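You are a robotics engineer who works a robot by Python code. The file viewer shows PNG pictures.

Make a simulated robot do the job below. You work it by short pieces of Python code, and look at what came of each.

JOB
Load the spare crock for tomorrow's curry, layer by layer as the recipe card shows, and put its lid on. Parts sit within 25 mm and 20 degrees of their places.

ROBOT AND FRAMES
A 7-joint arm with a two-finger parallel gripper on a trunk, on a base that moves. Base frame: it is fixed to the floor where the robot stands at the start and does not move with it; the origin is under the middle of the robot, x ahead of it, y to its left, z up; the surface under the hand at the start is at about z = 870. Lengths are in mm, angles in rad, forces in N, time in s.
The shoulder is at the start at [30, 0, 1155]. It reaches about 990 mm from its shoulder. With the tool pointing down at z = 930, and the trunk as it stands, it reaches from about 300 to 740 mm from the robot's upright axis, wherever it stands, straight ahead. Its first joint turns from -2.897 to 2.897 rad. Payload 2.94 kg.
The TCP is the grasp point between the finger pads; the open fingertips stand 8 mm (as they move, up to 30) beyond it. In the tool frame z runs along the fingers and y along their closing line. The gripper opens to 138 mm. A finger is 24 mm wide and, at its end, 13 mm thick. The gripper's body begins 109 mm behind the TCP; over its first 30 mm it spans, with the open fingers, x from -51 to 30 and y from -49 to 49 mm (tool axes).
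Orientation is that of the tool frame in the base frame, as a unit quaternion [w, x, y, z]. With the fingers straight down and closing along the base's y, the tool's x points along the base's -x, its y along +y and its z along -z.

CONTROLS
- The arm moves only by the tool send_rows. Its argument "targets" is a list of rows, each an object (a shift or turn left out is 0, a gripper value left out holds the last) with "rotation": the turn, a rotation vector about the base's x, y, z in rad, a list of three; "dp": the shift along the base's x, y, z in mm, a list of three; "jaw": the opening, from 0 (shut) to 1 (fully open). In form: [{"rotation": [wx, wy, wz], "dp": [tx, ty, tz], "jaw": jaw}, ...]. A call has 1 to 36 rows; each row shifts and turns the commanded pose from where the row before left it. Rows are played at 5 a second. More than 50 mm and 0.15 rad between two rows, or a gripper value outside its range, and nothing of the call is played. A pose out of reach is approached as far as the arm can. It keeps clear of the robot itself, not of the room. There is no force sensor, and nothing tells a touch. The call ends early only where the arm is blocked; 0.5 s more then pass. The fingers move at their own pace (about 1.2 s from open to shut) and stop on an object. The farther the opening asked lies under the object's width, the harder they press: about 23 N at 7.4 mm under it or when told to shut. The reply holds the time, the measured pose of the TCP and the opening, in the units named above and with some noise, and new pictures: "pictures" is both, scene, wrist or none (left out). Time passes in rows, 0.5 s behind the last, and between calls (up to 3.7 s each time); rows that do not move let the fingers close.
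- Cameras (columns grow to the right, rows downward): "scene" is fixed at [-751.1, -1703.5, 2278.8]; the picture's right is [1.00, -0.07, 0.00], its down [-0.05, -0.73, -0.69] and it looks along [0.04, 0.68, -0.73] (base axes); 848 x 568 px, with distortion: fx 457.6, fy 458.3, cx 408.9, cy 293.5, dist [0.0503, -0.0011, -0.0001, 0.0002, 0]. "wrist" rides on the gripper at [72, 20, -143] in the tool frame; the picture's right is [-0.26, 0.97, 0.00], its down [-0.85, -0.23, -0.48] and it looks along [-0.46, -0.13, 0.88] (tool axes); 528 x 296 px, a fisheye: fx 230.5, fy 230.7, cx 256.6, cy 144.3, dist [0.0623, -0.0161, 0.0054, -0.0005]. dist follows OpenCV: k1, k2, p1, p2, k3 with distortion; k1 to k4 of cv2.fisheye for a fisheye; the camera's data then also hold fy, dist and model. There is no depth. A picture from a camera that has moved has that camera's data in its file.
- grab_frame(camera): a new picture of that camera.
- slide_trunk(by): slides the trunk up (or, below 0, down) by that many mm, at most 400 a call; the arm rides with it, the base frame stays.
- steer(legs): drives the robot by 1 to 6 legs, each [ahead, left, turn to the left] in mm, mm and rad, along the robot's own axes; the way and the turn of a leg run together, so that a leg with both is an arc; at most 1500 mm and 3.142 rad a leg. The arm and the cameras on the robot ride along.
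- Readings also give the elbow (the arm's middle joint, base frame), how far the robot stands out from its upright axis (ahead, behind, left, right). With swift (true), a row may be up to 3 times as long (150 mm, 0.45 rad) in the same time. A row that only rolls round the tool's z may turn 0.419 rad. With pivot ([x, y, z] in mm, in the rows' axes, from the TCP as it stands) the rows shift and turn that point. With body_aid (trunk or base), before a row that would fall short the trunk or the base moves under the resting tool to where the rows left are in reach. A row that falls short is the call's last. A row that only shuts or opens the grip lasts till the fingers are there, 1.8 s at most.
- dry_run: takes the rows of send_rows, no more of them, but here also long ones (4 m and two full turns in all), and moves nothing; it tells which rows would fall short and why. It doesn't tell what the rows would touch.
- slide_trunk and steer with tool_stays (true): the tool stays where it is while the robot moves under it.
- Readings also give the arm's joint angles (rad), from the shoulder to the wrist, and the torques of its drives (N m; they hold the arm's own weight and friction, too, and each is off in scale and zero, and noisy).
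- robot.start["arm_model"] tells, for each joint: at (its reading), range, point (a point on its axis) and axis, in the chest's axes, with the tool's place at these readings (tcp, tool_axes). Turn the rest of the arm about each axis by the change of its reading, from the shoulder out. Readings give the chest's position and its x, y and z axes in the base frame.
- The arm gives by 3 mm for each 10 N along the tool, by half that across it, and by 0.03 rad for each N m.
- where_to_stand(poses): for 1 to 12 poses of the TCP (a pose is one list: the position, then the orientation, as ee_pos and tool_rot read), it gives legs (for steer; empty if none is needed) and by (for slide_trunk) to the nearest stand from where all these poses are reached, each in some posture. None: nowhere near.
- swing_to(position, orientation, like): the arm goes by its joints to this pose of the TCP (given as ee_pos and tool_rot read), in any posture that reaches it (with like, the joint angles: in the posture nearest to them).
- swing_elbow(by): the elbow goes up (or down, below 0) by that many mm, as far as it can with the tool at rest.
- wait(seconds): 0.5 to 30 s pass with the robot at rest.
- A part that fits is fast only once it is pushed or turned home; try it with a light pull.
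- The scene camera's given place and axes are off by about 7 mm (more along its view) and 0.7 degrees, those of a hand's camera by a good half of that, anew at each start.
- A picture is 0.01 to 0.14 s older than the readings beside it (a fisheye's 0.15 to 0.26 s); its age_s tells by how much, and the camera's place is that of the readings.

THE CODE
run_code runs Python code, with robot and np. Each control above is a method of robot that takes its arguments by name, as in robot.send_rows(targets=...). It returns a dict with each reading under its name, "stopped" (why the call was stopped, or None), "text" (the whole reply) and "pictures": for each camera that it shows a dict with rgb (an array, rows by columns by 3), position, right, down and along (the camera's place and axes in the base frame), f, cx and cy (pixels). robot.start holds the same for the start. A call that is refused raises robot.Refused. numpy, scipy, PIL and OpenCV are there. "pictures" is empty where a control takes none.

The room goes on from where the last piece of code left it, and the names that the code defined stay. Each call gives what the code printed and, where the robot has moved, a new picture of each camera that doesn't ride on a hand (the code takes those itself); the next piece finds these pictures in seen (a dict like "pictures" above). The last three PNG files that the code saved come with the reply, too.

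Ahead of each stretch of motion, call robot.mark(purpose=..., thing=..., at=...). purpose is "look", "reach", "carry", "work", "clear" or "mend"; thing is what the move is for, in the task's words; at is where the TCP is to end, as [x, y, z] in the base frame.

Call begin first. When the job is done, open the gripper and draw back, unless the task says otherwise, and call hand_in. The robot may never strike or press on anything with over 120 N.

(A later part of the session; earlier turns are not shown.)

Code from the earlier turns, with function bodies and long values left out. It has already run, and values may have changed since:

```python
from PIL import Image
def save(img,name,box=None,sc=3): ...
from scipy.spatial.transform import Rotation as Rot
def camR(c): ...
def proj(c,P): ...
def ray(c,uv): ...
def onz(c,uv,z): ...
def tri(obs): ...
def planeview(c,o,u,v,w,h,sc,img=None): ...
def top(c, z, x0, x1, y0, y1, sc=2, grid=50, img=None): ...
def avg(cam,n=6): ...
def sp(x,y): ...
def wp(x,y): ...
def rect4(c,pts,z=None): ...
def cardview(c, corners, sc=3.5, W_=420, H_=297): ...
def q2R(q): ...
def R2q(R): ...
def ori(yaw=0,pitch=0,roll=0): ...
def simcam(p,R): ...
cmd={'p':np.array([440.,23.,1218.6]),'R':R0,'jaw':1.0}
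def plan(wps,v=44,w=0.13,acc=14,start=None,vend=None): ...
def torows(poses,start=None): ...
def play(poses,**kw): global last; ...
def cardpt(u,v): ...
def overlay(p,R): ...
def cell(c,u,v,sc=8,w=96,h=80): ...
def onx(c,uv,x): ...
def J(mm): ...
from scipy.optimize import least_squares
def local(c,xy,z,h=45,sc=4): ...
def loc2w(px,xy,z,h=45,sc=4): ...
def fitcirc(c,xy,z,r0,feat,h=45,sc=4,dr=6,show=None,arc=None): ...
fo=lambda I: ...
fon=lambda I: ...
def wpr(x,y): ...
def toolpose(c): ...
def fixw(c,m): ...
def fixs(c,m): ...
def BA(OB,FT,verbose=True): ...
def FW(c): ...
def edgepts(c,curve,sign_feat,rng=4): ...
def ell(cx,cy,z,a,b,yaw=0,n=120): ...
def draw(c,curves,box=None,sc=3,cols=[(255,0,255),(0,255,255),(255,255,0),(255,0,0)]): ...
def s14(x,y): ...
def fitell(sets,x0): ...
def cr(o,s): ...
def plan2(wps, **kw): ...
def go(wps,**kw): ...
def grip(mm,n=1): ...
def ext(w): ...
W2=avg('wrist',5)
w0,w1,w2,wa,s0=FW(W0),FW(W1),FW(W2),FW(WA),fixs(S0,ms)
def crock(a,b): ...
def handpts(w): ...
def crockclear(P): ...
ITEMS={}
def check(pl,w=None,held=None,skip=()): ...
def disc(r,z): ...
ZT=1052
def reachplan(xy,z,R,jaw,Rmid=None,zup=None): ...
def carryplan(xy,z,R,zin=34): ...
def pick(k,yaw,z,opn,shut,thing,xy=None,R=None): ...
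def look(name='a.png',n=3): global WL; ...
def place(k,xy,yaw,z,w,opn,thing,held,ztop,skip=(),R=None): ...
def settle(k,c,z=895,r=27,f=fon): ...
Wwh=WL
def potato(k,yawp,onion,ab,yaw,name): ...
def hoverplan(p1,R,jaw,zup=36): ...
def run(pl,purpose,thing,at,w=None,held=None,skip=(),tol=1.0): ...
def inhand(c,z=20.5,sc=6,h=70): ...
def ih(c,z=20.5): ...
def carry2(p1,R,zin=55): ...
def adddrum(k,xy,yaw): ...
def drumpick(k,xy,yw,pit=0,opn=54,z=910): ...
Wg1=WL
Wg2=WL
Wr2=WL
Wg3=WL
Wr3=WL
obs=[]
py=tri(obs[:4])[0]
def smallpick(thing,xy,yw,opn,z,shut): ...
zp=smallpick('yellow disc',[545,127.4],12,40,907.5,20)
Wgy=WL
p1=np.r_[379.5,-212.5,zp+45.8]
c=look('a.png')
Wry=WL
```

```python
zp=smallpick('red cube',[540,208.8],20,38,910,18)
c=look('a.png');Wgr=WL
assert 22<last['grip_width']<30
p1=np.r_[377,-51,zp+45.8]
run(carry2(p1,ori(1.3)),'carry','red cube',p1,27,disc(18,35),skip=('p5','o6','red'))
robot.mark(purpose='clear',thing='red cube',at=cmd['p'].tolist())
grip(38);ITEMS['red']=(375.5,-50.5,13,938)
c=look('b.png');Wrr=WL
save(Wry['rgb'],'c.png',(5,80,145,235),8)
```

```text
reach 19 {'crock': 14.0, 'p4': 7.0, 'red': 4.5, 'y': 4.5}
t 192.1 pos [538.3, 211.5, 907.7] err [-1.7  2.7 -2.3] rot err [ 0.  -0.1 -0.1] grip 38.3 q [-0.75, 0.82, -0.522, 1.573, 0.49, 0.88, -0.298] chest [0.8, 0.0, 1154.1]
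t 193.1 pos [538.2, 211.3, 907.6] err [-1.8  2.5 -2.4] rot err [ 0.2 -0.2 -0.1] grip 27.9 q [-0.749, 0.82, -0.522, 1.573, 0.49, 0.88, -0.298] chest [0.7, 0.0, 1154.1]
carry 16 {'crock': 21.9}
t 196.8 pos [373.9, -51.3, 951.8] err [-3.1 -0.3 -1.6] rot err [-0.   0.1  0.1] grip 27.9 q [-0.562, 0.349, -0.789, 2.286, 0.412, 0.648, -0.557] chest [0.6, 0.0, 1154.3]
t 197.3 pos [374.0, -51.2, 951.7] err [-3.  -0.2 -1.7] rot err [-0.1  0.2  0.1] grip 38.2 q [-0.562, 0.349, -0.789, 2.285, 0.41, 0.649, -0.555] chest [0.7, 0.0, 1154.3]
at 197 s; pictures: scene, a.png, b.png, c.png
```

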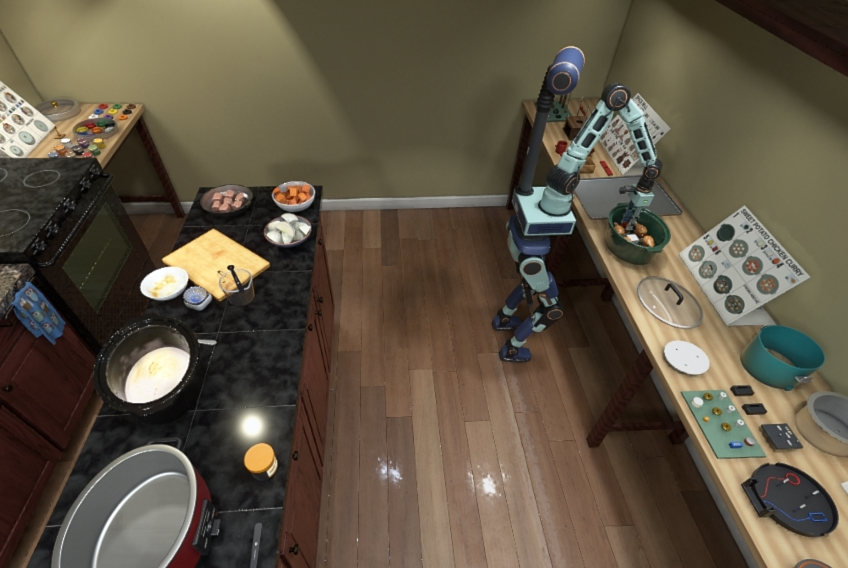

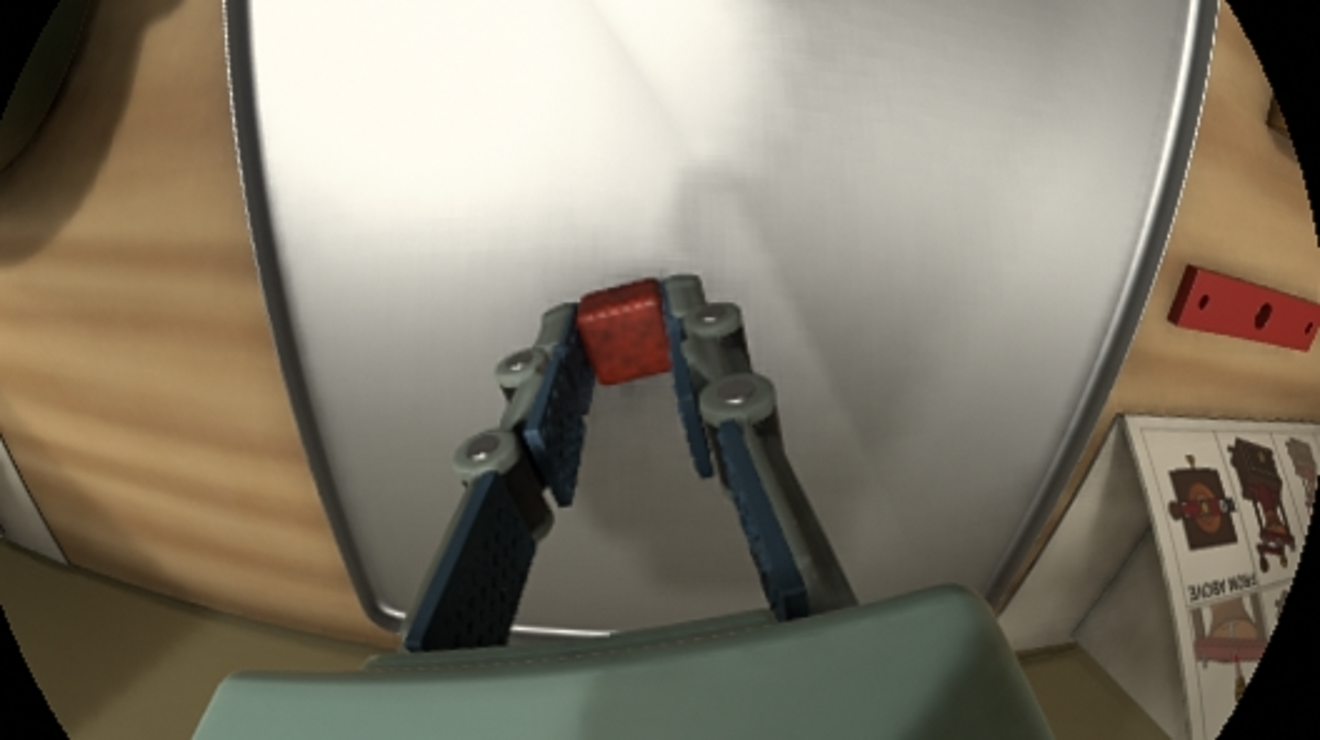

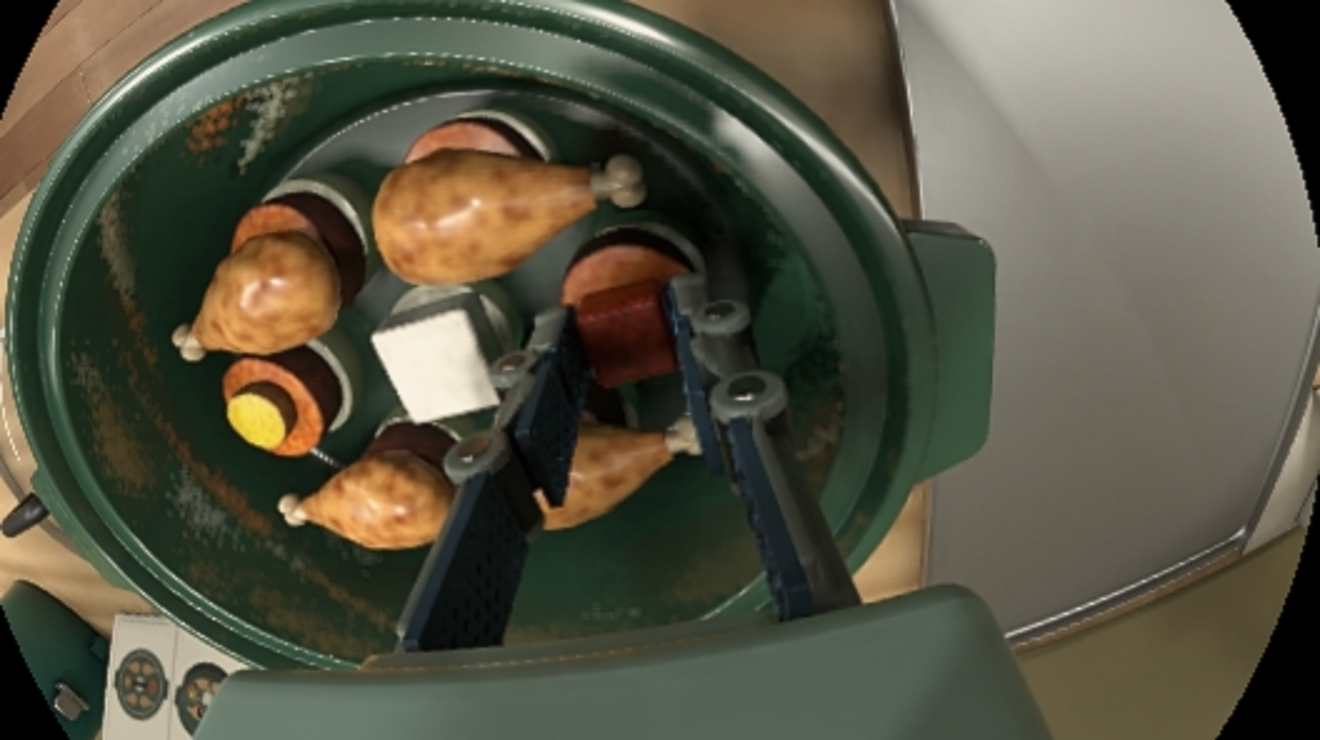

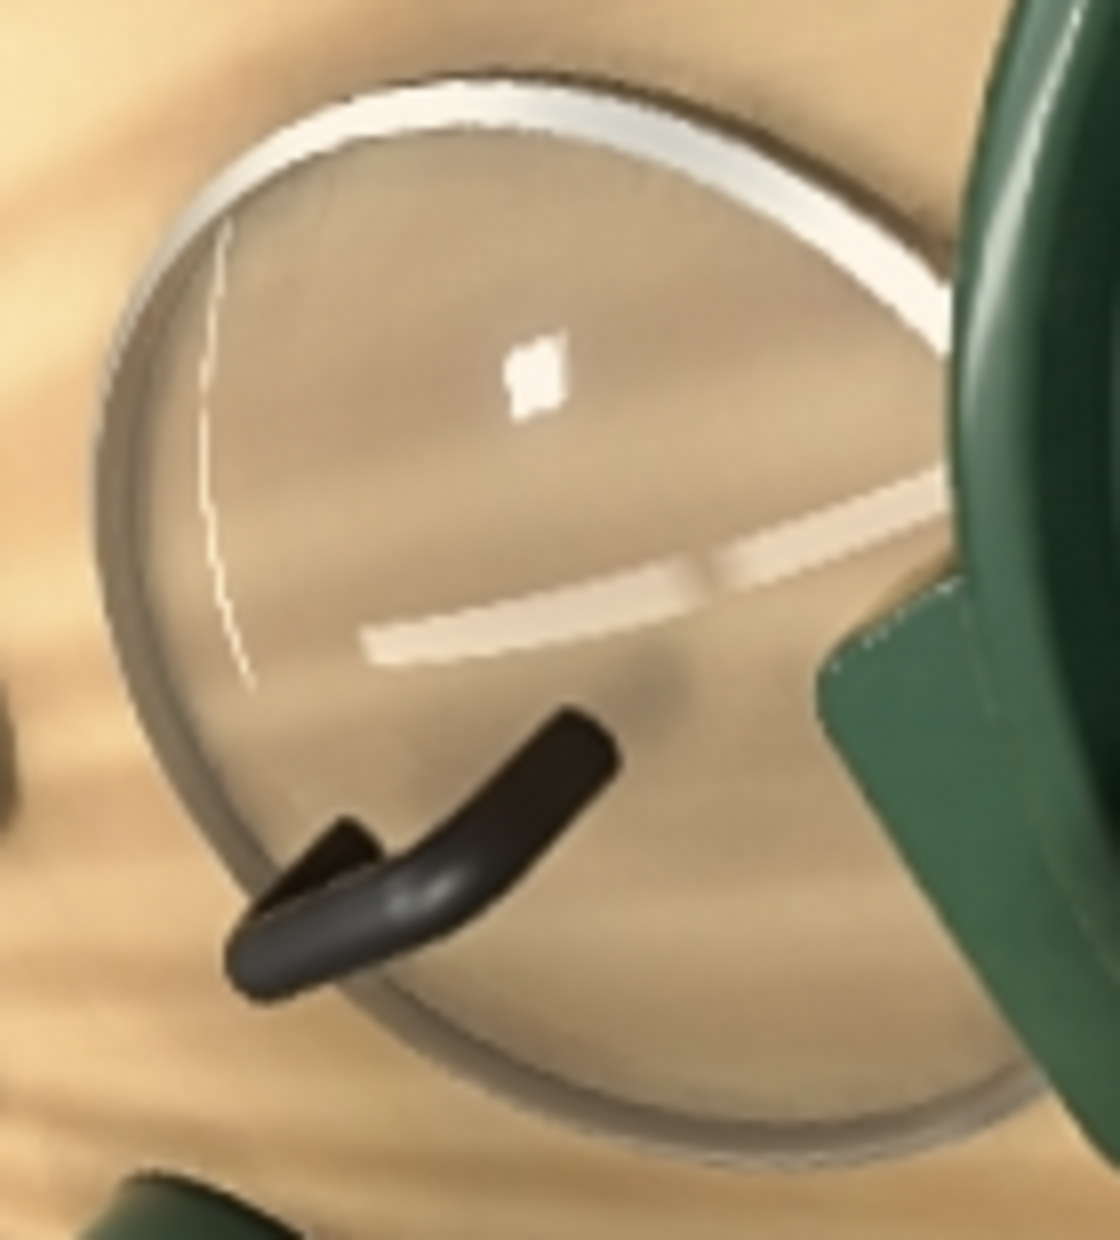

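```python
l8=cr((5,80),8);wry=FW(Wry);w25=lambda x,y:((x+.5)/2.5-.5,(y+.5)/2.5-.5)
lidA=[l8(*p) for p in [(92,480),(110,350),(200,195),(350,100),(500,78),(700,125),(900,250),(130,700),(240,895),(450,1085),(700,1165),(900,1150),(1020,1105)]]
lid0=[wp(*p) for p in [(128,340),(140,280),(175,232),(230,219),(145,410),(190,450),(250,461),(310,432),(335,385)]]
lidS=[sp(*p) for p in [(387,760),(410,700),(480,681),(570,705),(660,770),(713,860),(690,925),(620,940),(520,915),(430,840)]]
lid=fitell([(wry,lidA),(w0,lid0),(s0,lidS)],[400,-480,875,143,113,0])
wr3=FW(Wrp3)
print('near foot',tri([(wry,l8(595,735)),(wr3,w25(127,474)),(s0,sp(531,749))]))
print('far foot',tri([(wry,l8(360,840)),(wr3,w25(58,482)),(s0,sp(592,819))]))
print('near top',tri([(wry,l8(440,895)),(wr3,w25(85,517)),(s0,sp(551,724)),(w0,wp(226,346))]))
print('far top',tri([(wry,l8(258,965)),(wr3,w25(32,515)),(s0,sp(607,785)),(w0,wp(164,391))]))
Image.fromarray(np.hstack([top(c_,875,260,540,-650,-310,2.2,grid=25) for c_ in (wry,s0)])).save('a.png')
```

```text
[ 404.8 -486.1  875.9  146.8  112.8    9.1] 1.81
near foot (array([ 397.09908815, -445.03215603,  900.82907112]), [array([-1. ,  0.3]), array([ 0.9, -0.2]), array([0., 0.])])
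far foot (array([ 408.5443086 , -524.81768261,  902.21226032]), [array([-0.5,  0.7]), array([ 0.4, -0.1]), array([-0.2,  0.1])])
near top (array([ 398.81609892, -442.28367054,  931.45831573]), [array([ 6.5, -4.3]), array([ 5.9, -1.4]), array([-0.7, -0.7]), array([-6.4,  3.3])])
far top (array([ 409.10704137, -517.71415862,  934.57607285]), [array([ 1.5, -1. ]), array([0., 1.]), array([-0.3,  0.1]), array([-0.8,  0.3])])
at 197 s; pictures: a.png
```

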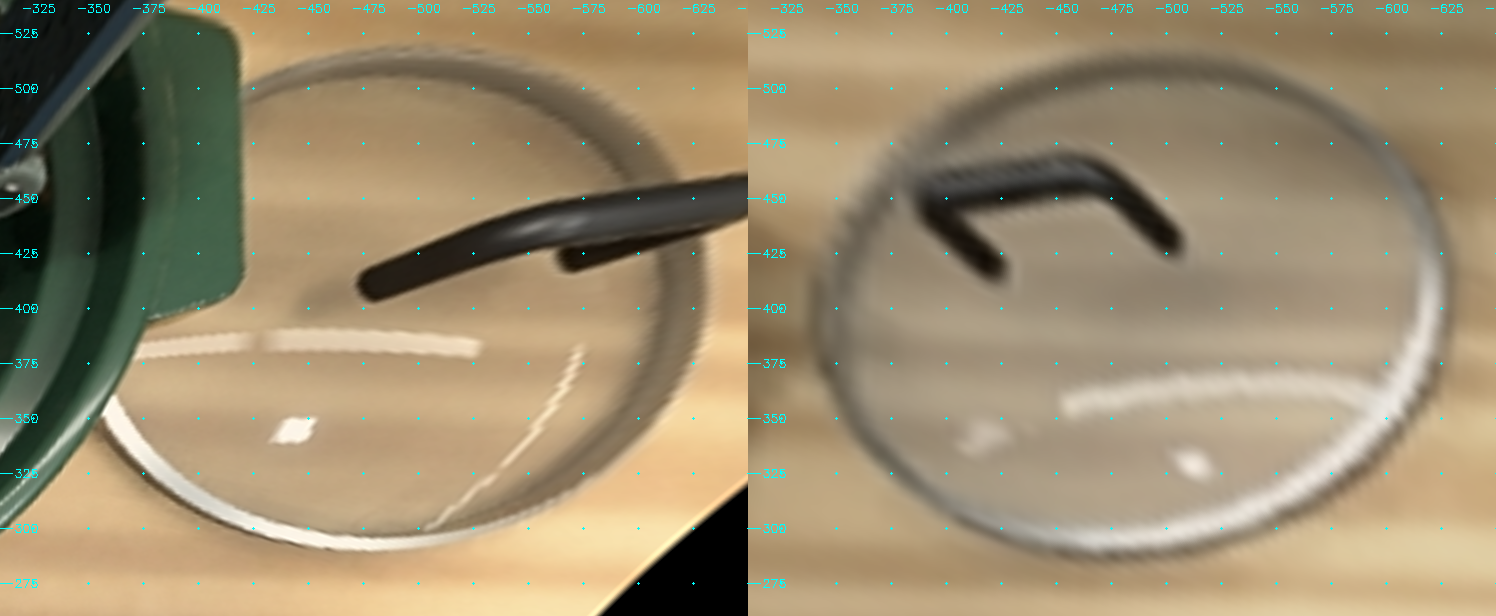

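```python
pp=cmd['p'];R=ori(-82);f=lambda t:Rot.from_rotvec((R*cmd['R'].inv()).as_rotvec()*t)*cmd['R']
pl=plan2([dict(p=pp+[0,0,30],r=12,v=25),dict(p=[pp[0],pp[1]-15,1048],r=45,R=f(.1)),dict(p=[398,-400,1045],r=70,R=f(.9)),dict(p=[403,-485,990],R=R)])
run(pl+pl[-1:],'reach','lid',[403,-485,950])
c=look('a.png',5);Wl=WL
Image.fromarray(top(c,875,260,540,-650,-320,3.5,grid=25)).save('b.png')
Image.fromarray(top(c,935,350,460,-560,-410,8,grid=10)).save('c.png')
```

```text
reach 17 {'crock': 17.0, 'p5': 9.4, 'red': 5.5}
t 201.3 pos [401.7, -483.1, 987.0] err [-1.3  1.9 -3. ] rot err [-0.2 -0.  -0.1] grip 38.2 q [0.426, 0.99, -0.942, 1.237, 0.784, 1.281, 0.084] chest [0.7, -0.5, 1155.6]
at 201 s; pictures: scene, a.png, b.png, c.png
```

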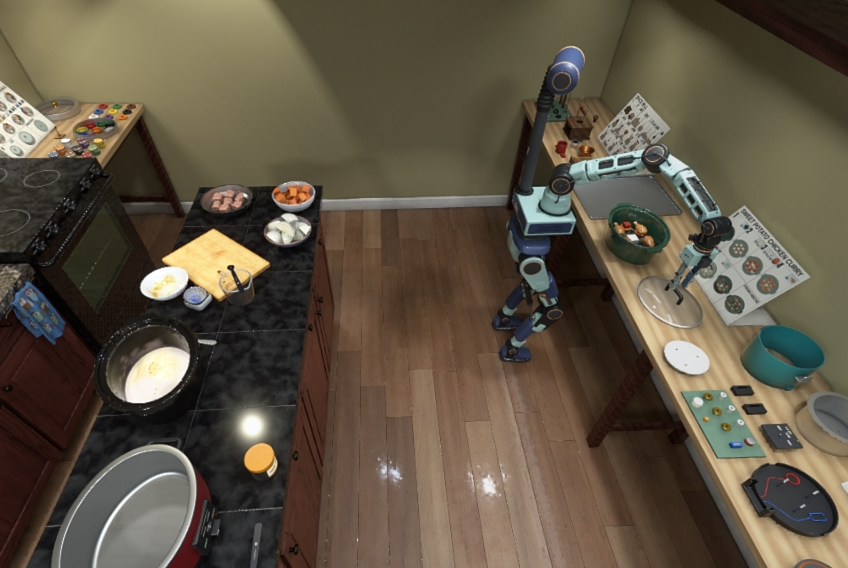

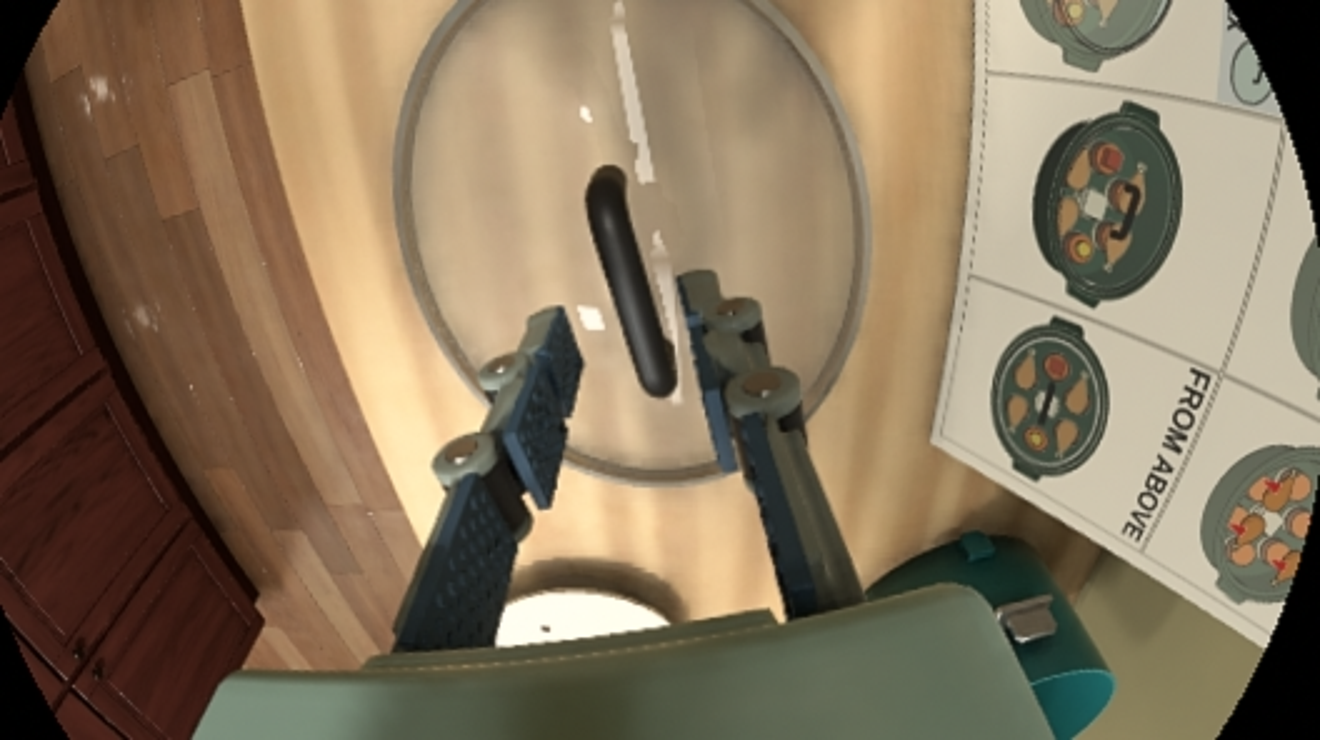

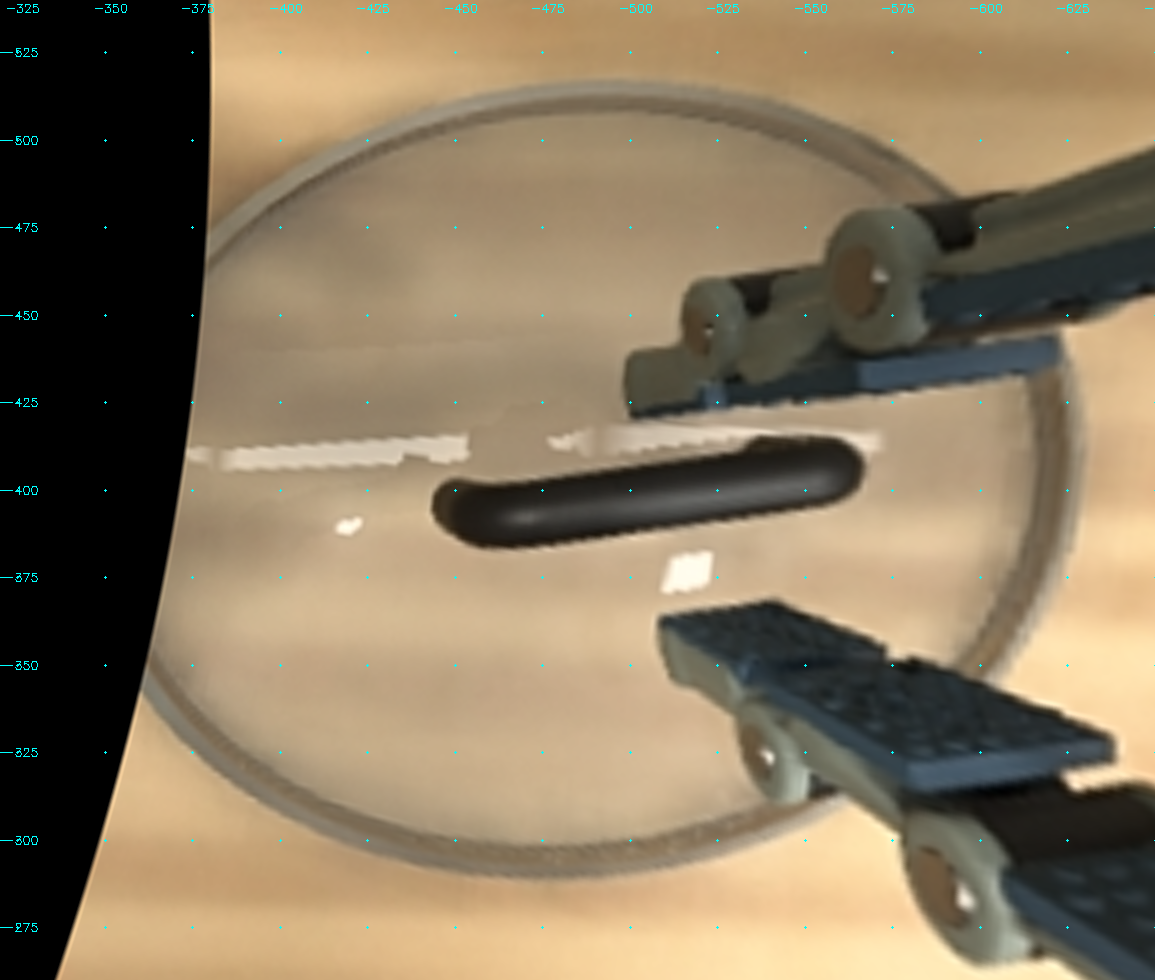

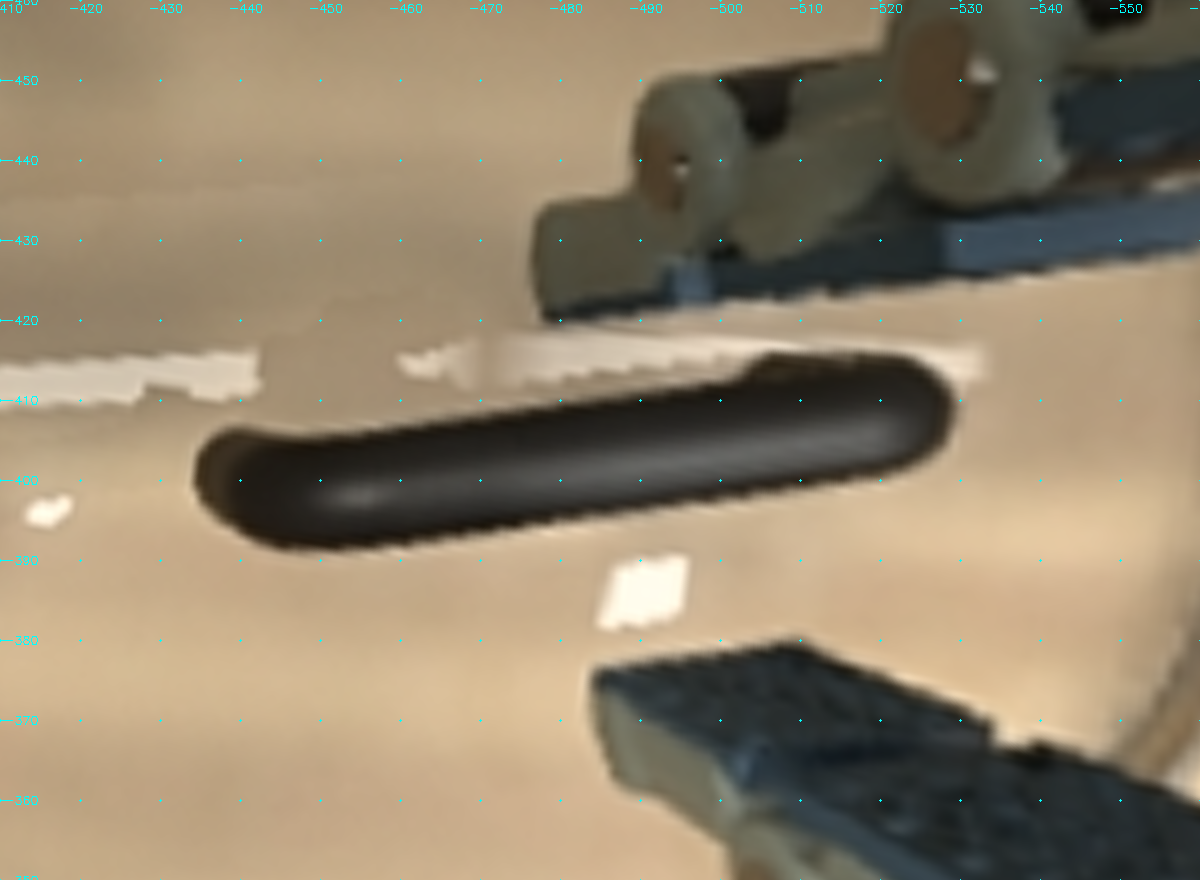

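```python
wl=FW(Wl)
def b2px(x,y): return proj(wl,[540-y/3.5,-320-x/3.5,875])
lidL=[b2px(*p) for p in [(600,80),(400,135),(210,240),(800,110),(950,197),(1083,470),(1072,560),(800,826),(560,879),(350,842),(140,692),(1070,380)]]
def fitz(c,pts,z,x0):
    P=onz(c,np.array(pts),z)
    def res(x):
        y=np.radians(x[4]);dx=P[:,0]-x[0];dy=P[:,1]-x[1];B=dx*np.cos(y)+dy*np.sin(y);A=-dx*np.sin(y)+dy*np.cos(y)
        return (np.hypot(A/x[2],B/x[3])-1)*120
    f=least_squares(res,x0);print(z,f.x.round(1),np.sqrt(np.mean(f.fun**2)).round(2));return f.x
for z in (875,879): fitz(wl,lidL,z,[403,-485,143,112,8])
print('foot',tri([(wry,l8(595,735)),(wr3,w25(127,474)),(wl,w25(610,181))]),tri([(wry,l8(360,840)),(wr3,w25(58,482)),(wl,w25(657,352))]))
print('top',tri([(wry,l8(258,965)),(wr3,w25(32,515)),(wl,w25(658,380))]))
Image.fromarray(np.hstack([top(FW(v),977,245,515,-300,40,2.3,grid=25) for v in (Wrr,Wry)])).save('a.png')
cv=[ell(378.3,-131.4,977,136.1,106.5,1.2),ell(378.3,-131.4,977,146.5,116,1.2),ell(378.3,-131.4,987,155,122,1.2)]
Image.fromarray(draw(FW(Wrr),cv,None,3)).save('b.png');Image.fromarray(draw(FW(Wr2),cv,None,3)).save('c.png')
```

```text
875 [ 402.2 -487.1  143.2  112.4    8.6] 1.2
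879 [ 402.4 -485.8  141.   110.7    8.6] 1.2
foot (array([ 397.90884108, -446.53897616,  899.63038123]), [array([-0.9,  0.5]), array([ 1. , -0.3]), array([-0.2,  0.1])]) (array([ 408.25048006, -525.33809738,  901.70578507]), [array([-0.5,  0.4]), array([ 0.4, -0.5]), array([ 0.3, -0.2])])
top (array([ 409.06431417, -521.12597358,  934.1206481 ]), [array([ 0.5, -1.1]), array([-0.9,  0.6]), array([ 0.9, -0.3])])
at 201 s; pictures: a.png, b.png, c.png
```

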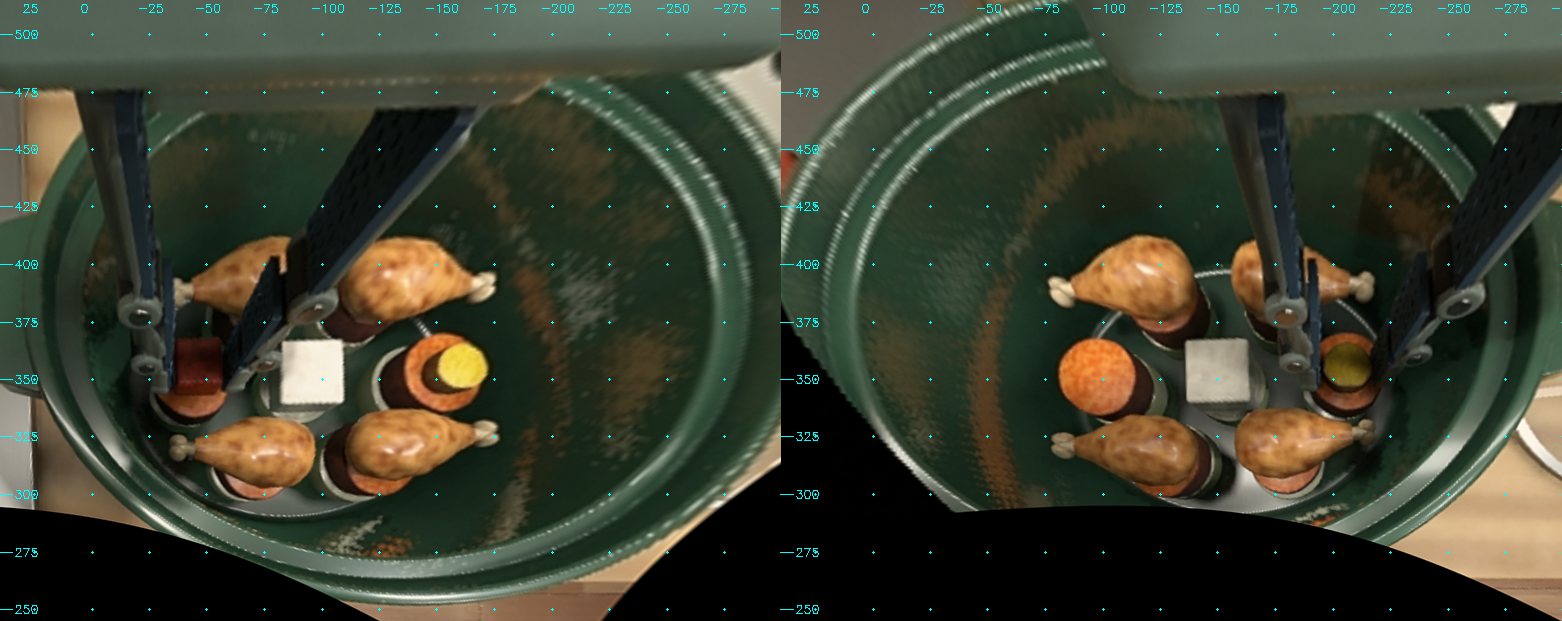

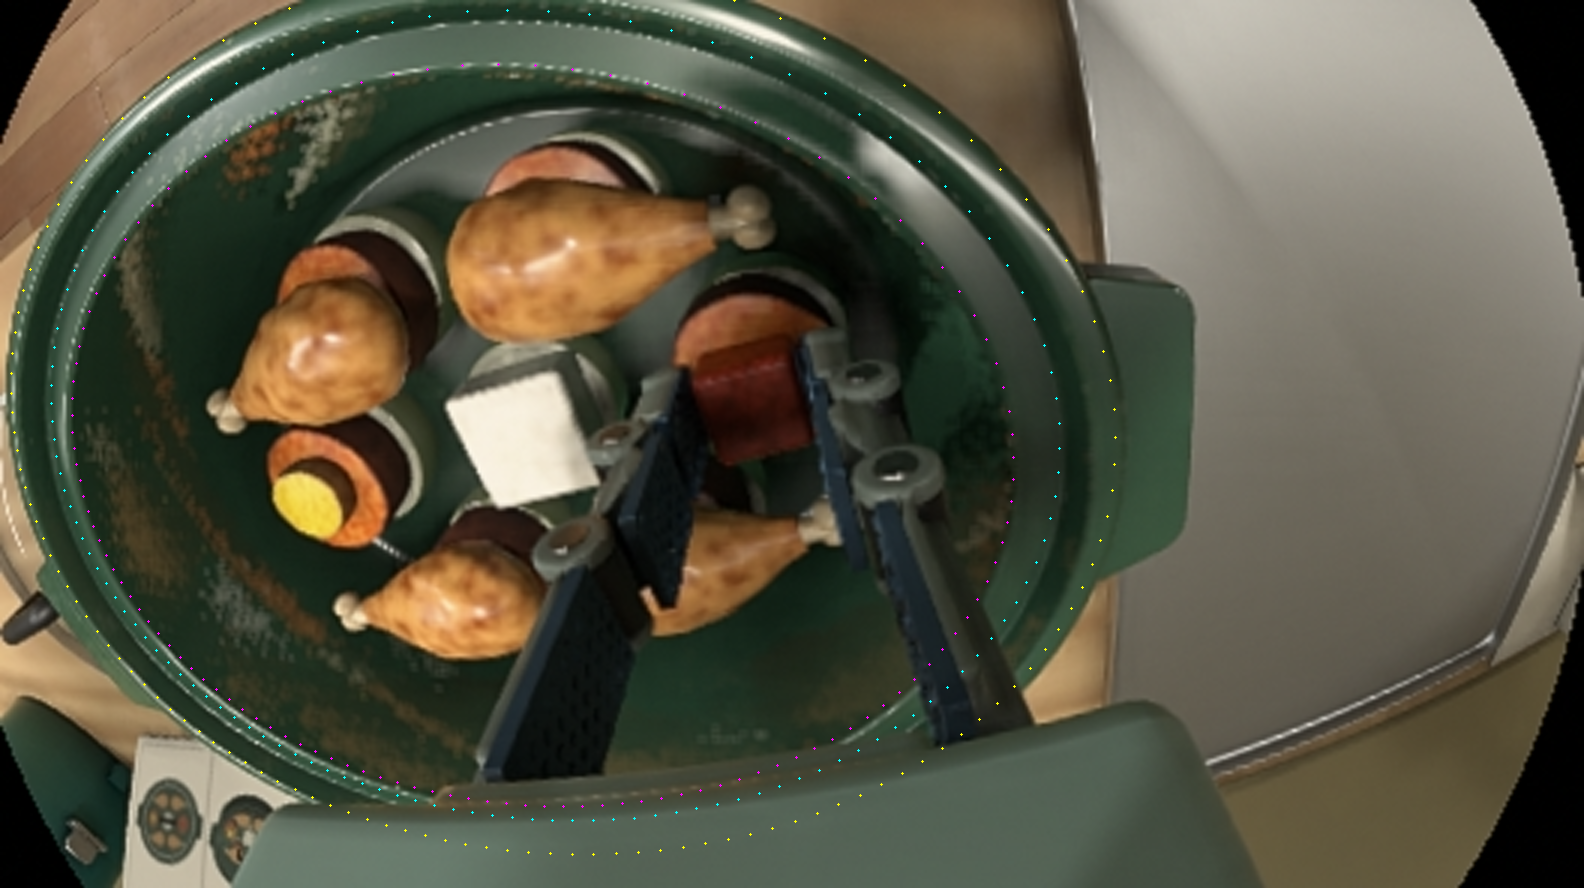

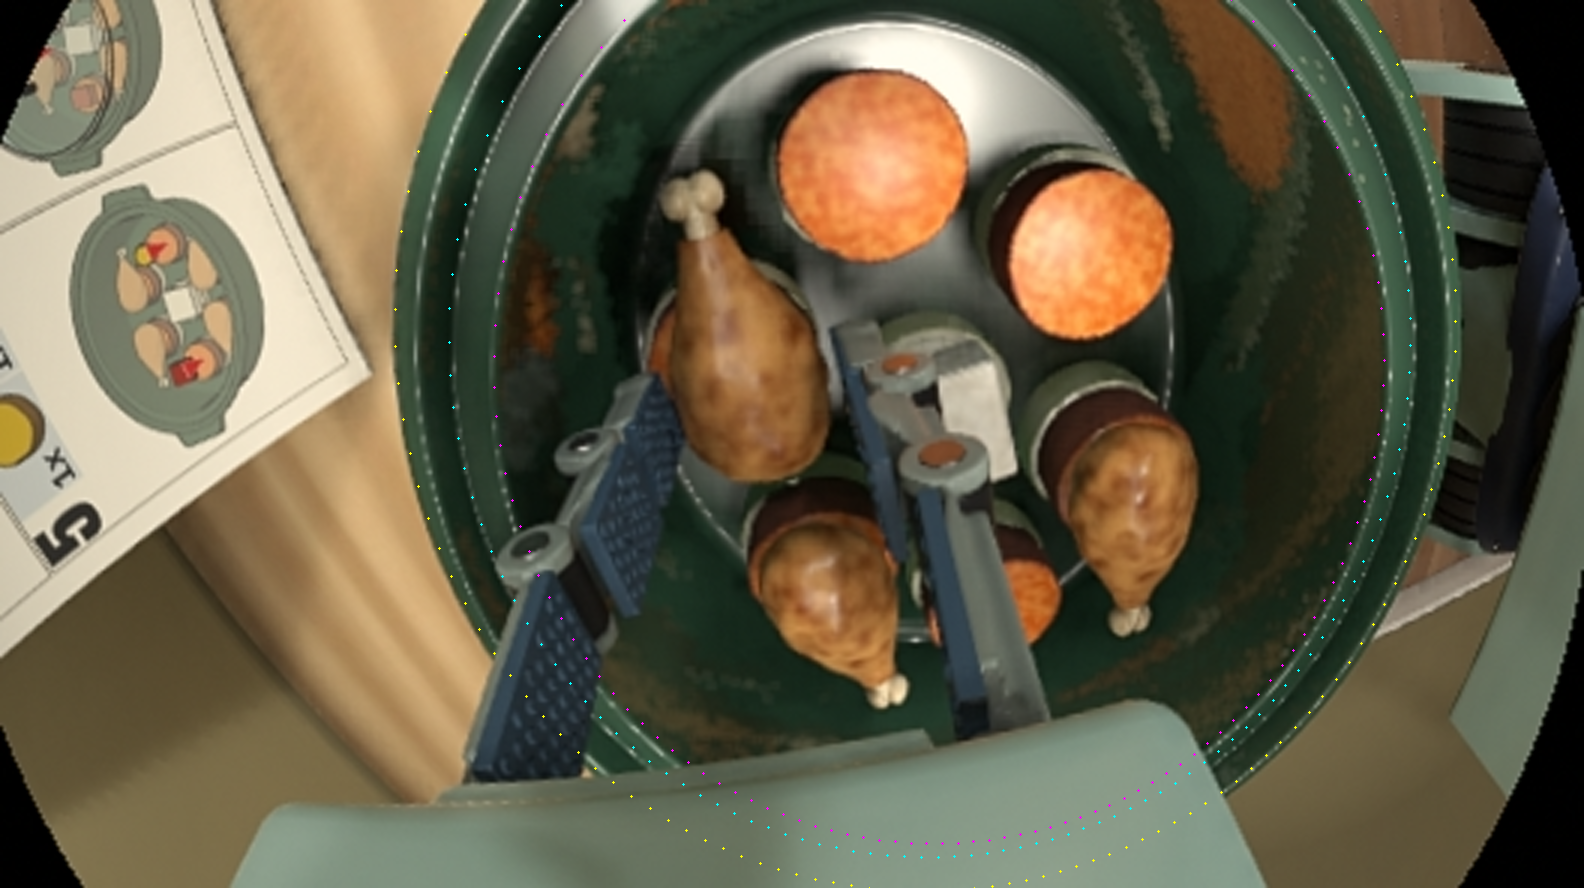

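```python
go([dict(p=[403.8,-486.8,952],R=ori(-81.8),v=20)])
grip(0,2);pg=np.array(last['ee_pos']);Rg=q2R(last['tool_rot'])
c=look('a.png');Wlg=WL;print(last['joint torques'])
Image.fromarray(top(c,879,260,540,-650,-320,3.5,grid=25)).save('b.png')
```

```text
t 202.5 pos [401.2, -485.6, 949.9] err [-2.6  1.2 -2.1] rot err [ 0.   0.  -0.2] grip 38.2 q [0.442, 1.035, -0.906, 1.253, 0.805, 1.218, 0.068] chest [0.8, -0.7, 1155.6]
t 203.4 pos [401.7, -485.3, 950.2] err [-2.1  1.5 -1.8] rot err [ 0.  -0.2 -0.2] grip 14.5 q [0.442, 1.035, -0.906, 1.253, 0.806, 1.218, 0.068] chest [0.8, -0.5, 1155.6]
[0.03, -19.47, -6.58, -5.46, -0.19, 0.18, -0.04]
at 203 s; pictures: scene, a.png, b.png
```

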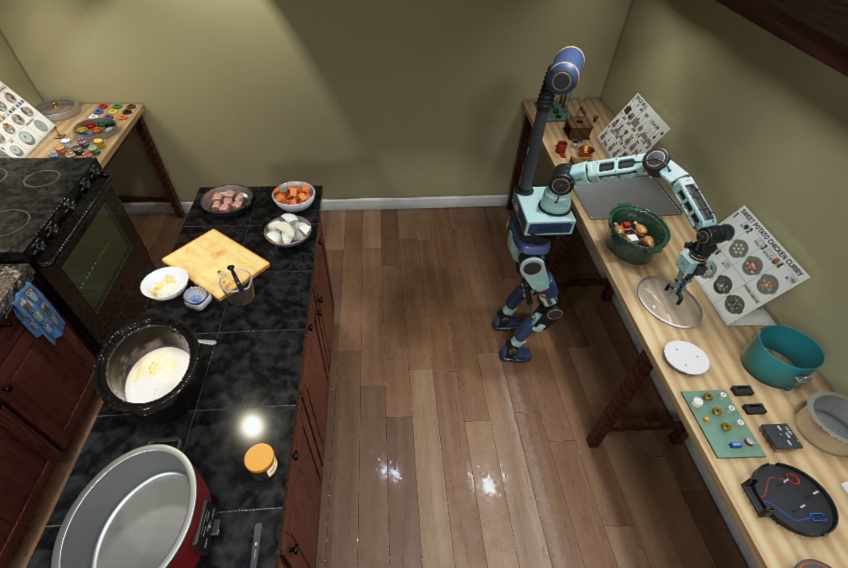

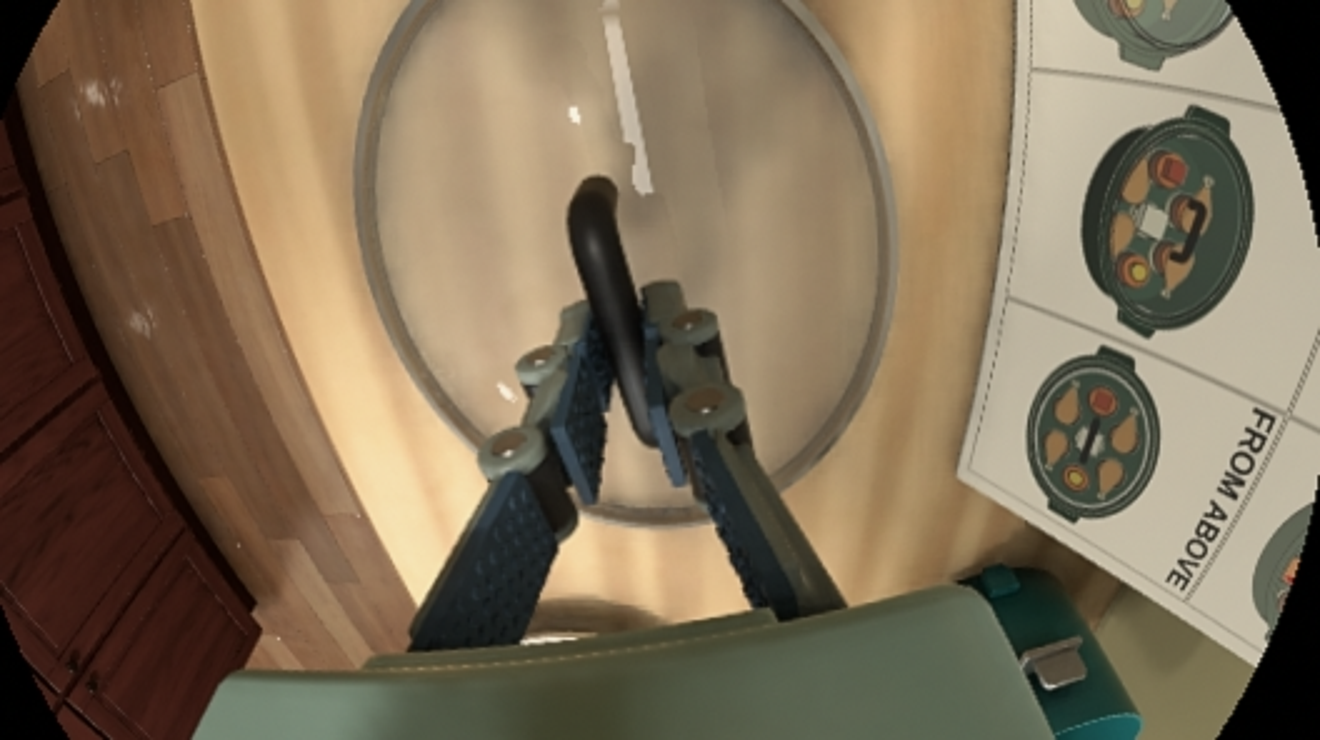

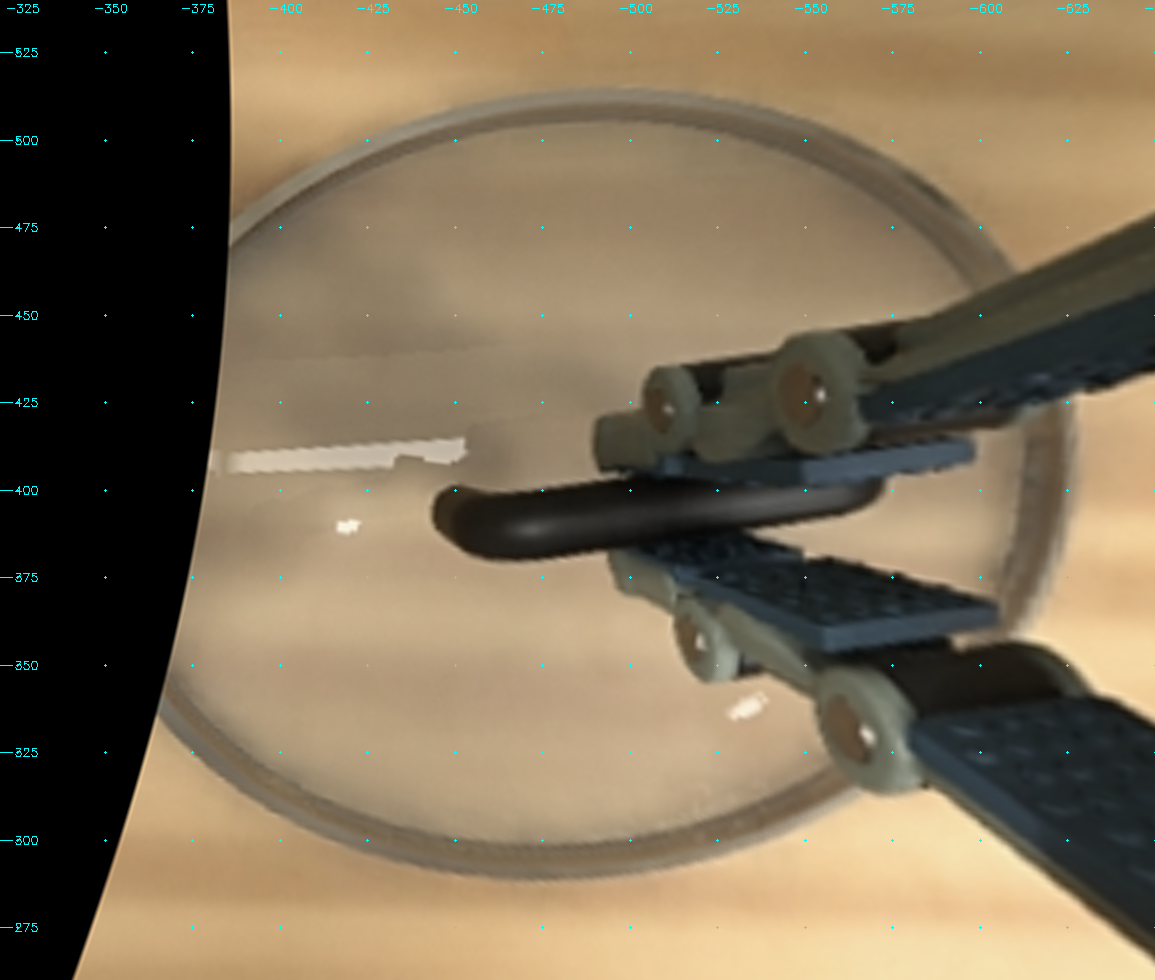

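```python
pp=cmd['p']
pl=plan2([dict(p=pp+[0,0,25],v=14),dict(p=pp+[0,0,156],r=36,v=32),dict(p=[379,-131.5,1108],R=ori(-88.8),r=18,v=36),dict(p=[379,-131.5,1079],v=14)],acc=9)
lidp=(ori(-81.8).inv()).apply(ell(402.8,-485.7,871,143,112,8.3,60)-pg)
run(pl+pl[-1:],'carry','lid',[378.3,-131.4,1057],14.5,lidp,tol=5)
c=look('a.png',5);Wlc=WL;print(last['joint torques'])
Image.fromarray(draw(c,[ell(378.3,-131.4,977,146.5,116,1.2),np.array(last['ee_pos'])+q2R(last['tool_rot']).apply(Rg.inv().apply(ell(402.4,-485.8,879,141,111,8.3)-pg))],None,3)).save('b.png')
save(seen['scene']['rgb'] if False else robot.grab_frame(camera='scene')['pictures']['scene']['rgb'],'c.png',(590,170,700,280),9)
```

```text
carry 21 {'crock': 11.8}
t 207.8 pos [377.7, -129.4, 1077.8] err [-1.3  2.1 -1.2] rot err [0. 0. 0.] grip 14.5 q [-0.937, 0.44, -1.548, 2.077, 0.497, 1.11, 0.702] chest [-0.5, -2.1, 1154.7]
[-0.28, -7.45, -4.69, -8.66, 0.01, 0.21, 0.0]
at 208 s; pictures: scene, a.png, b.png, c.png
```

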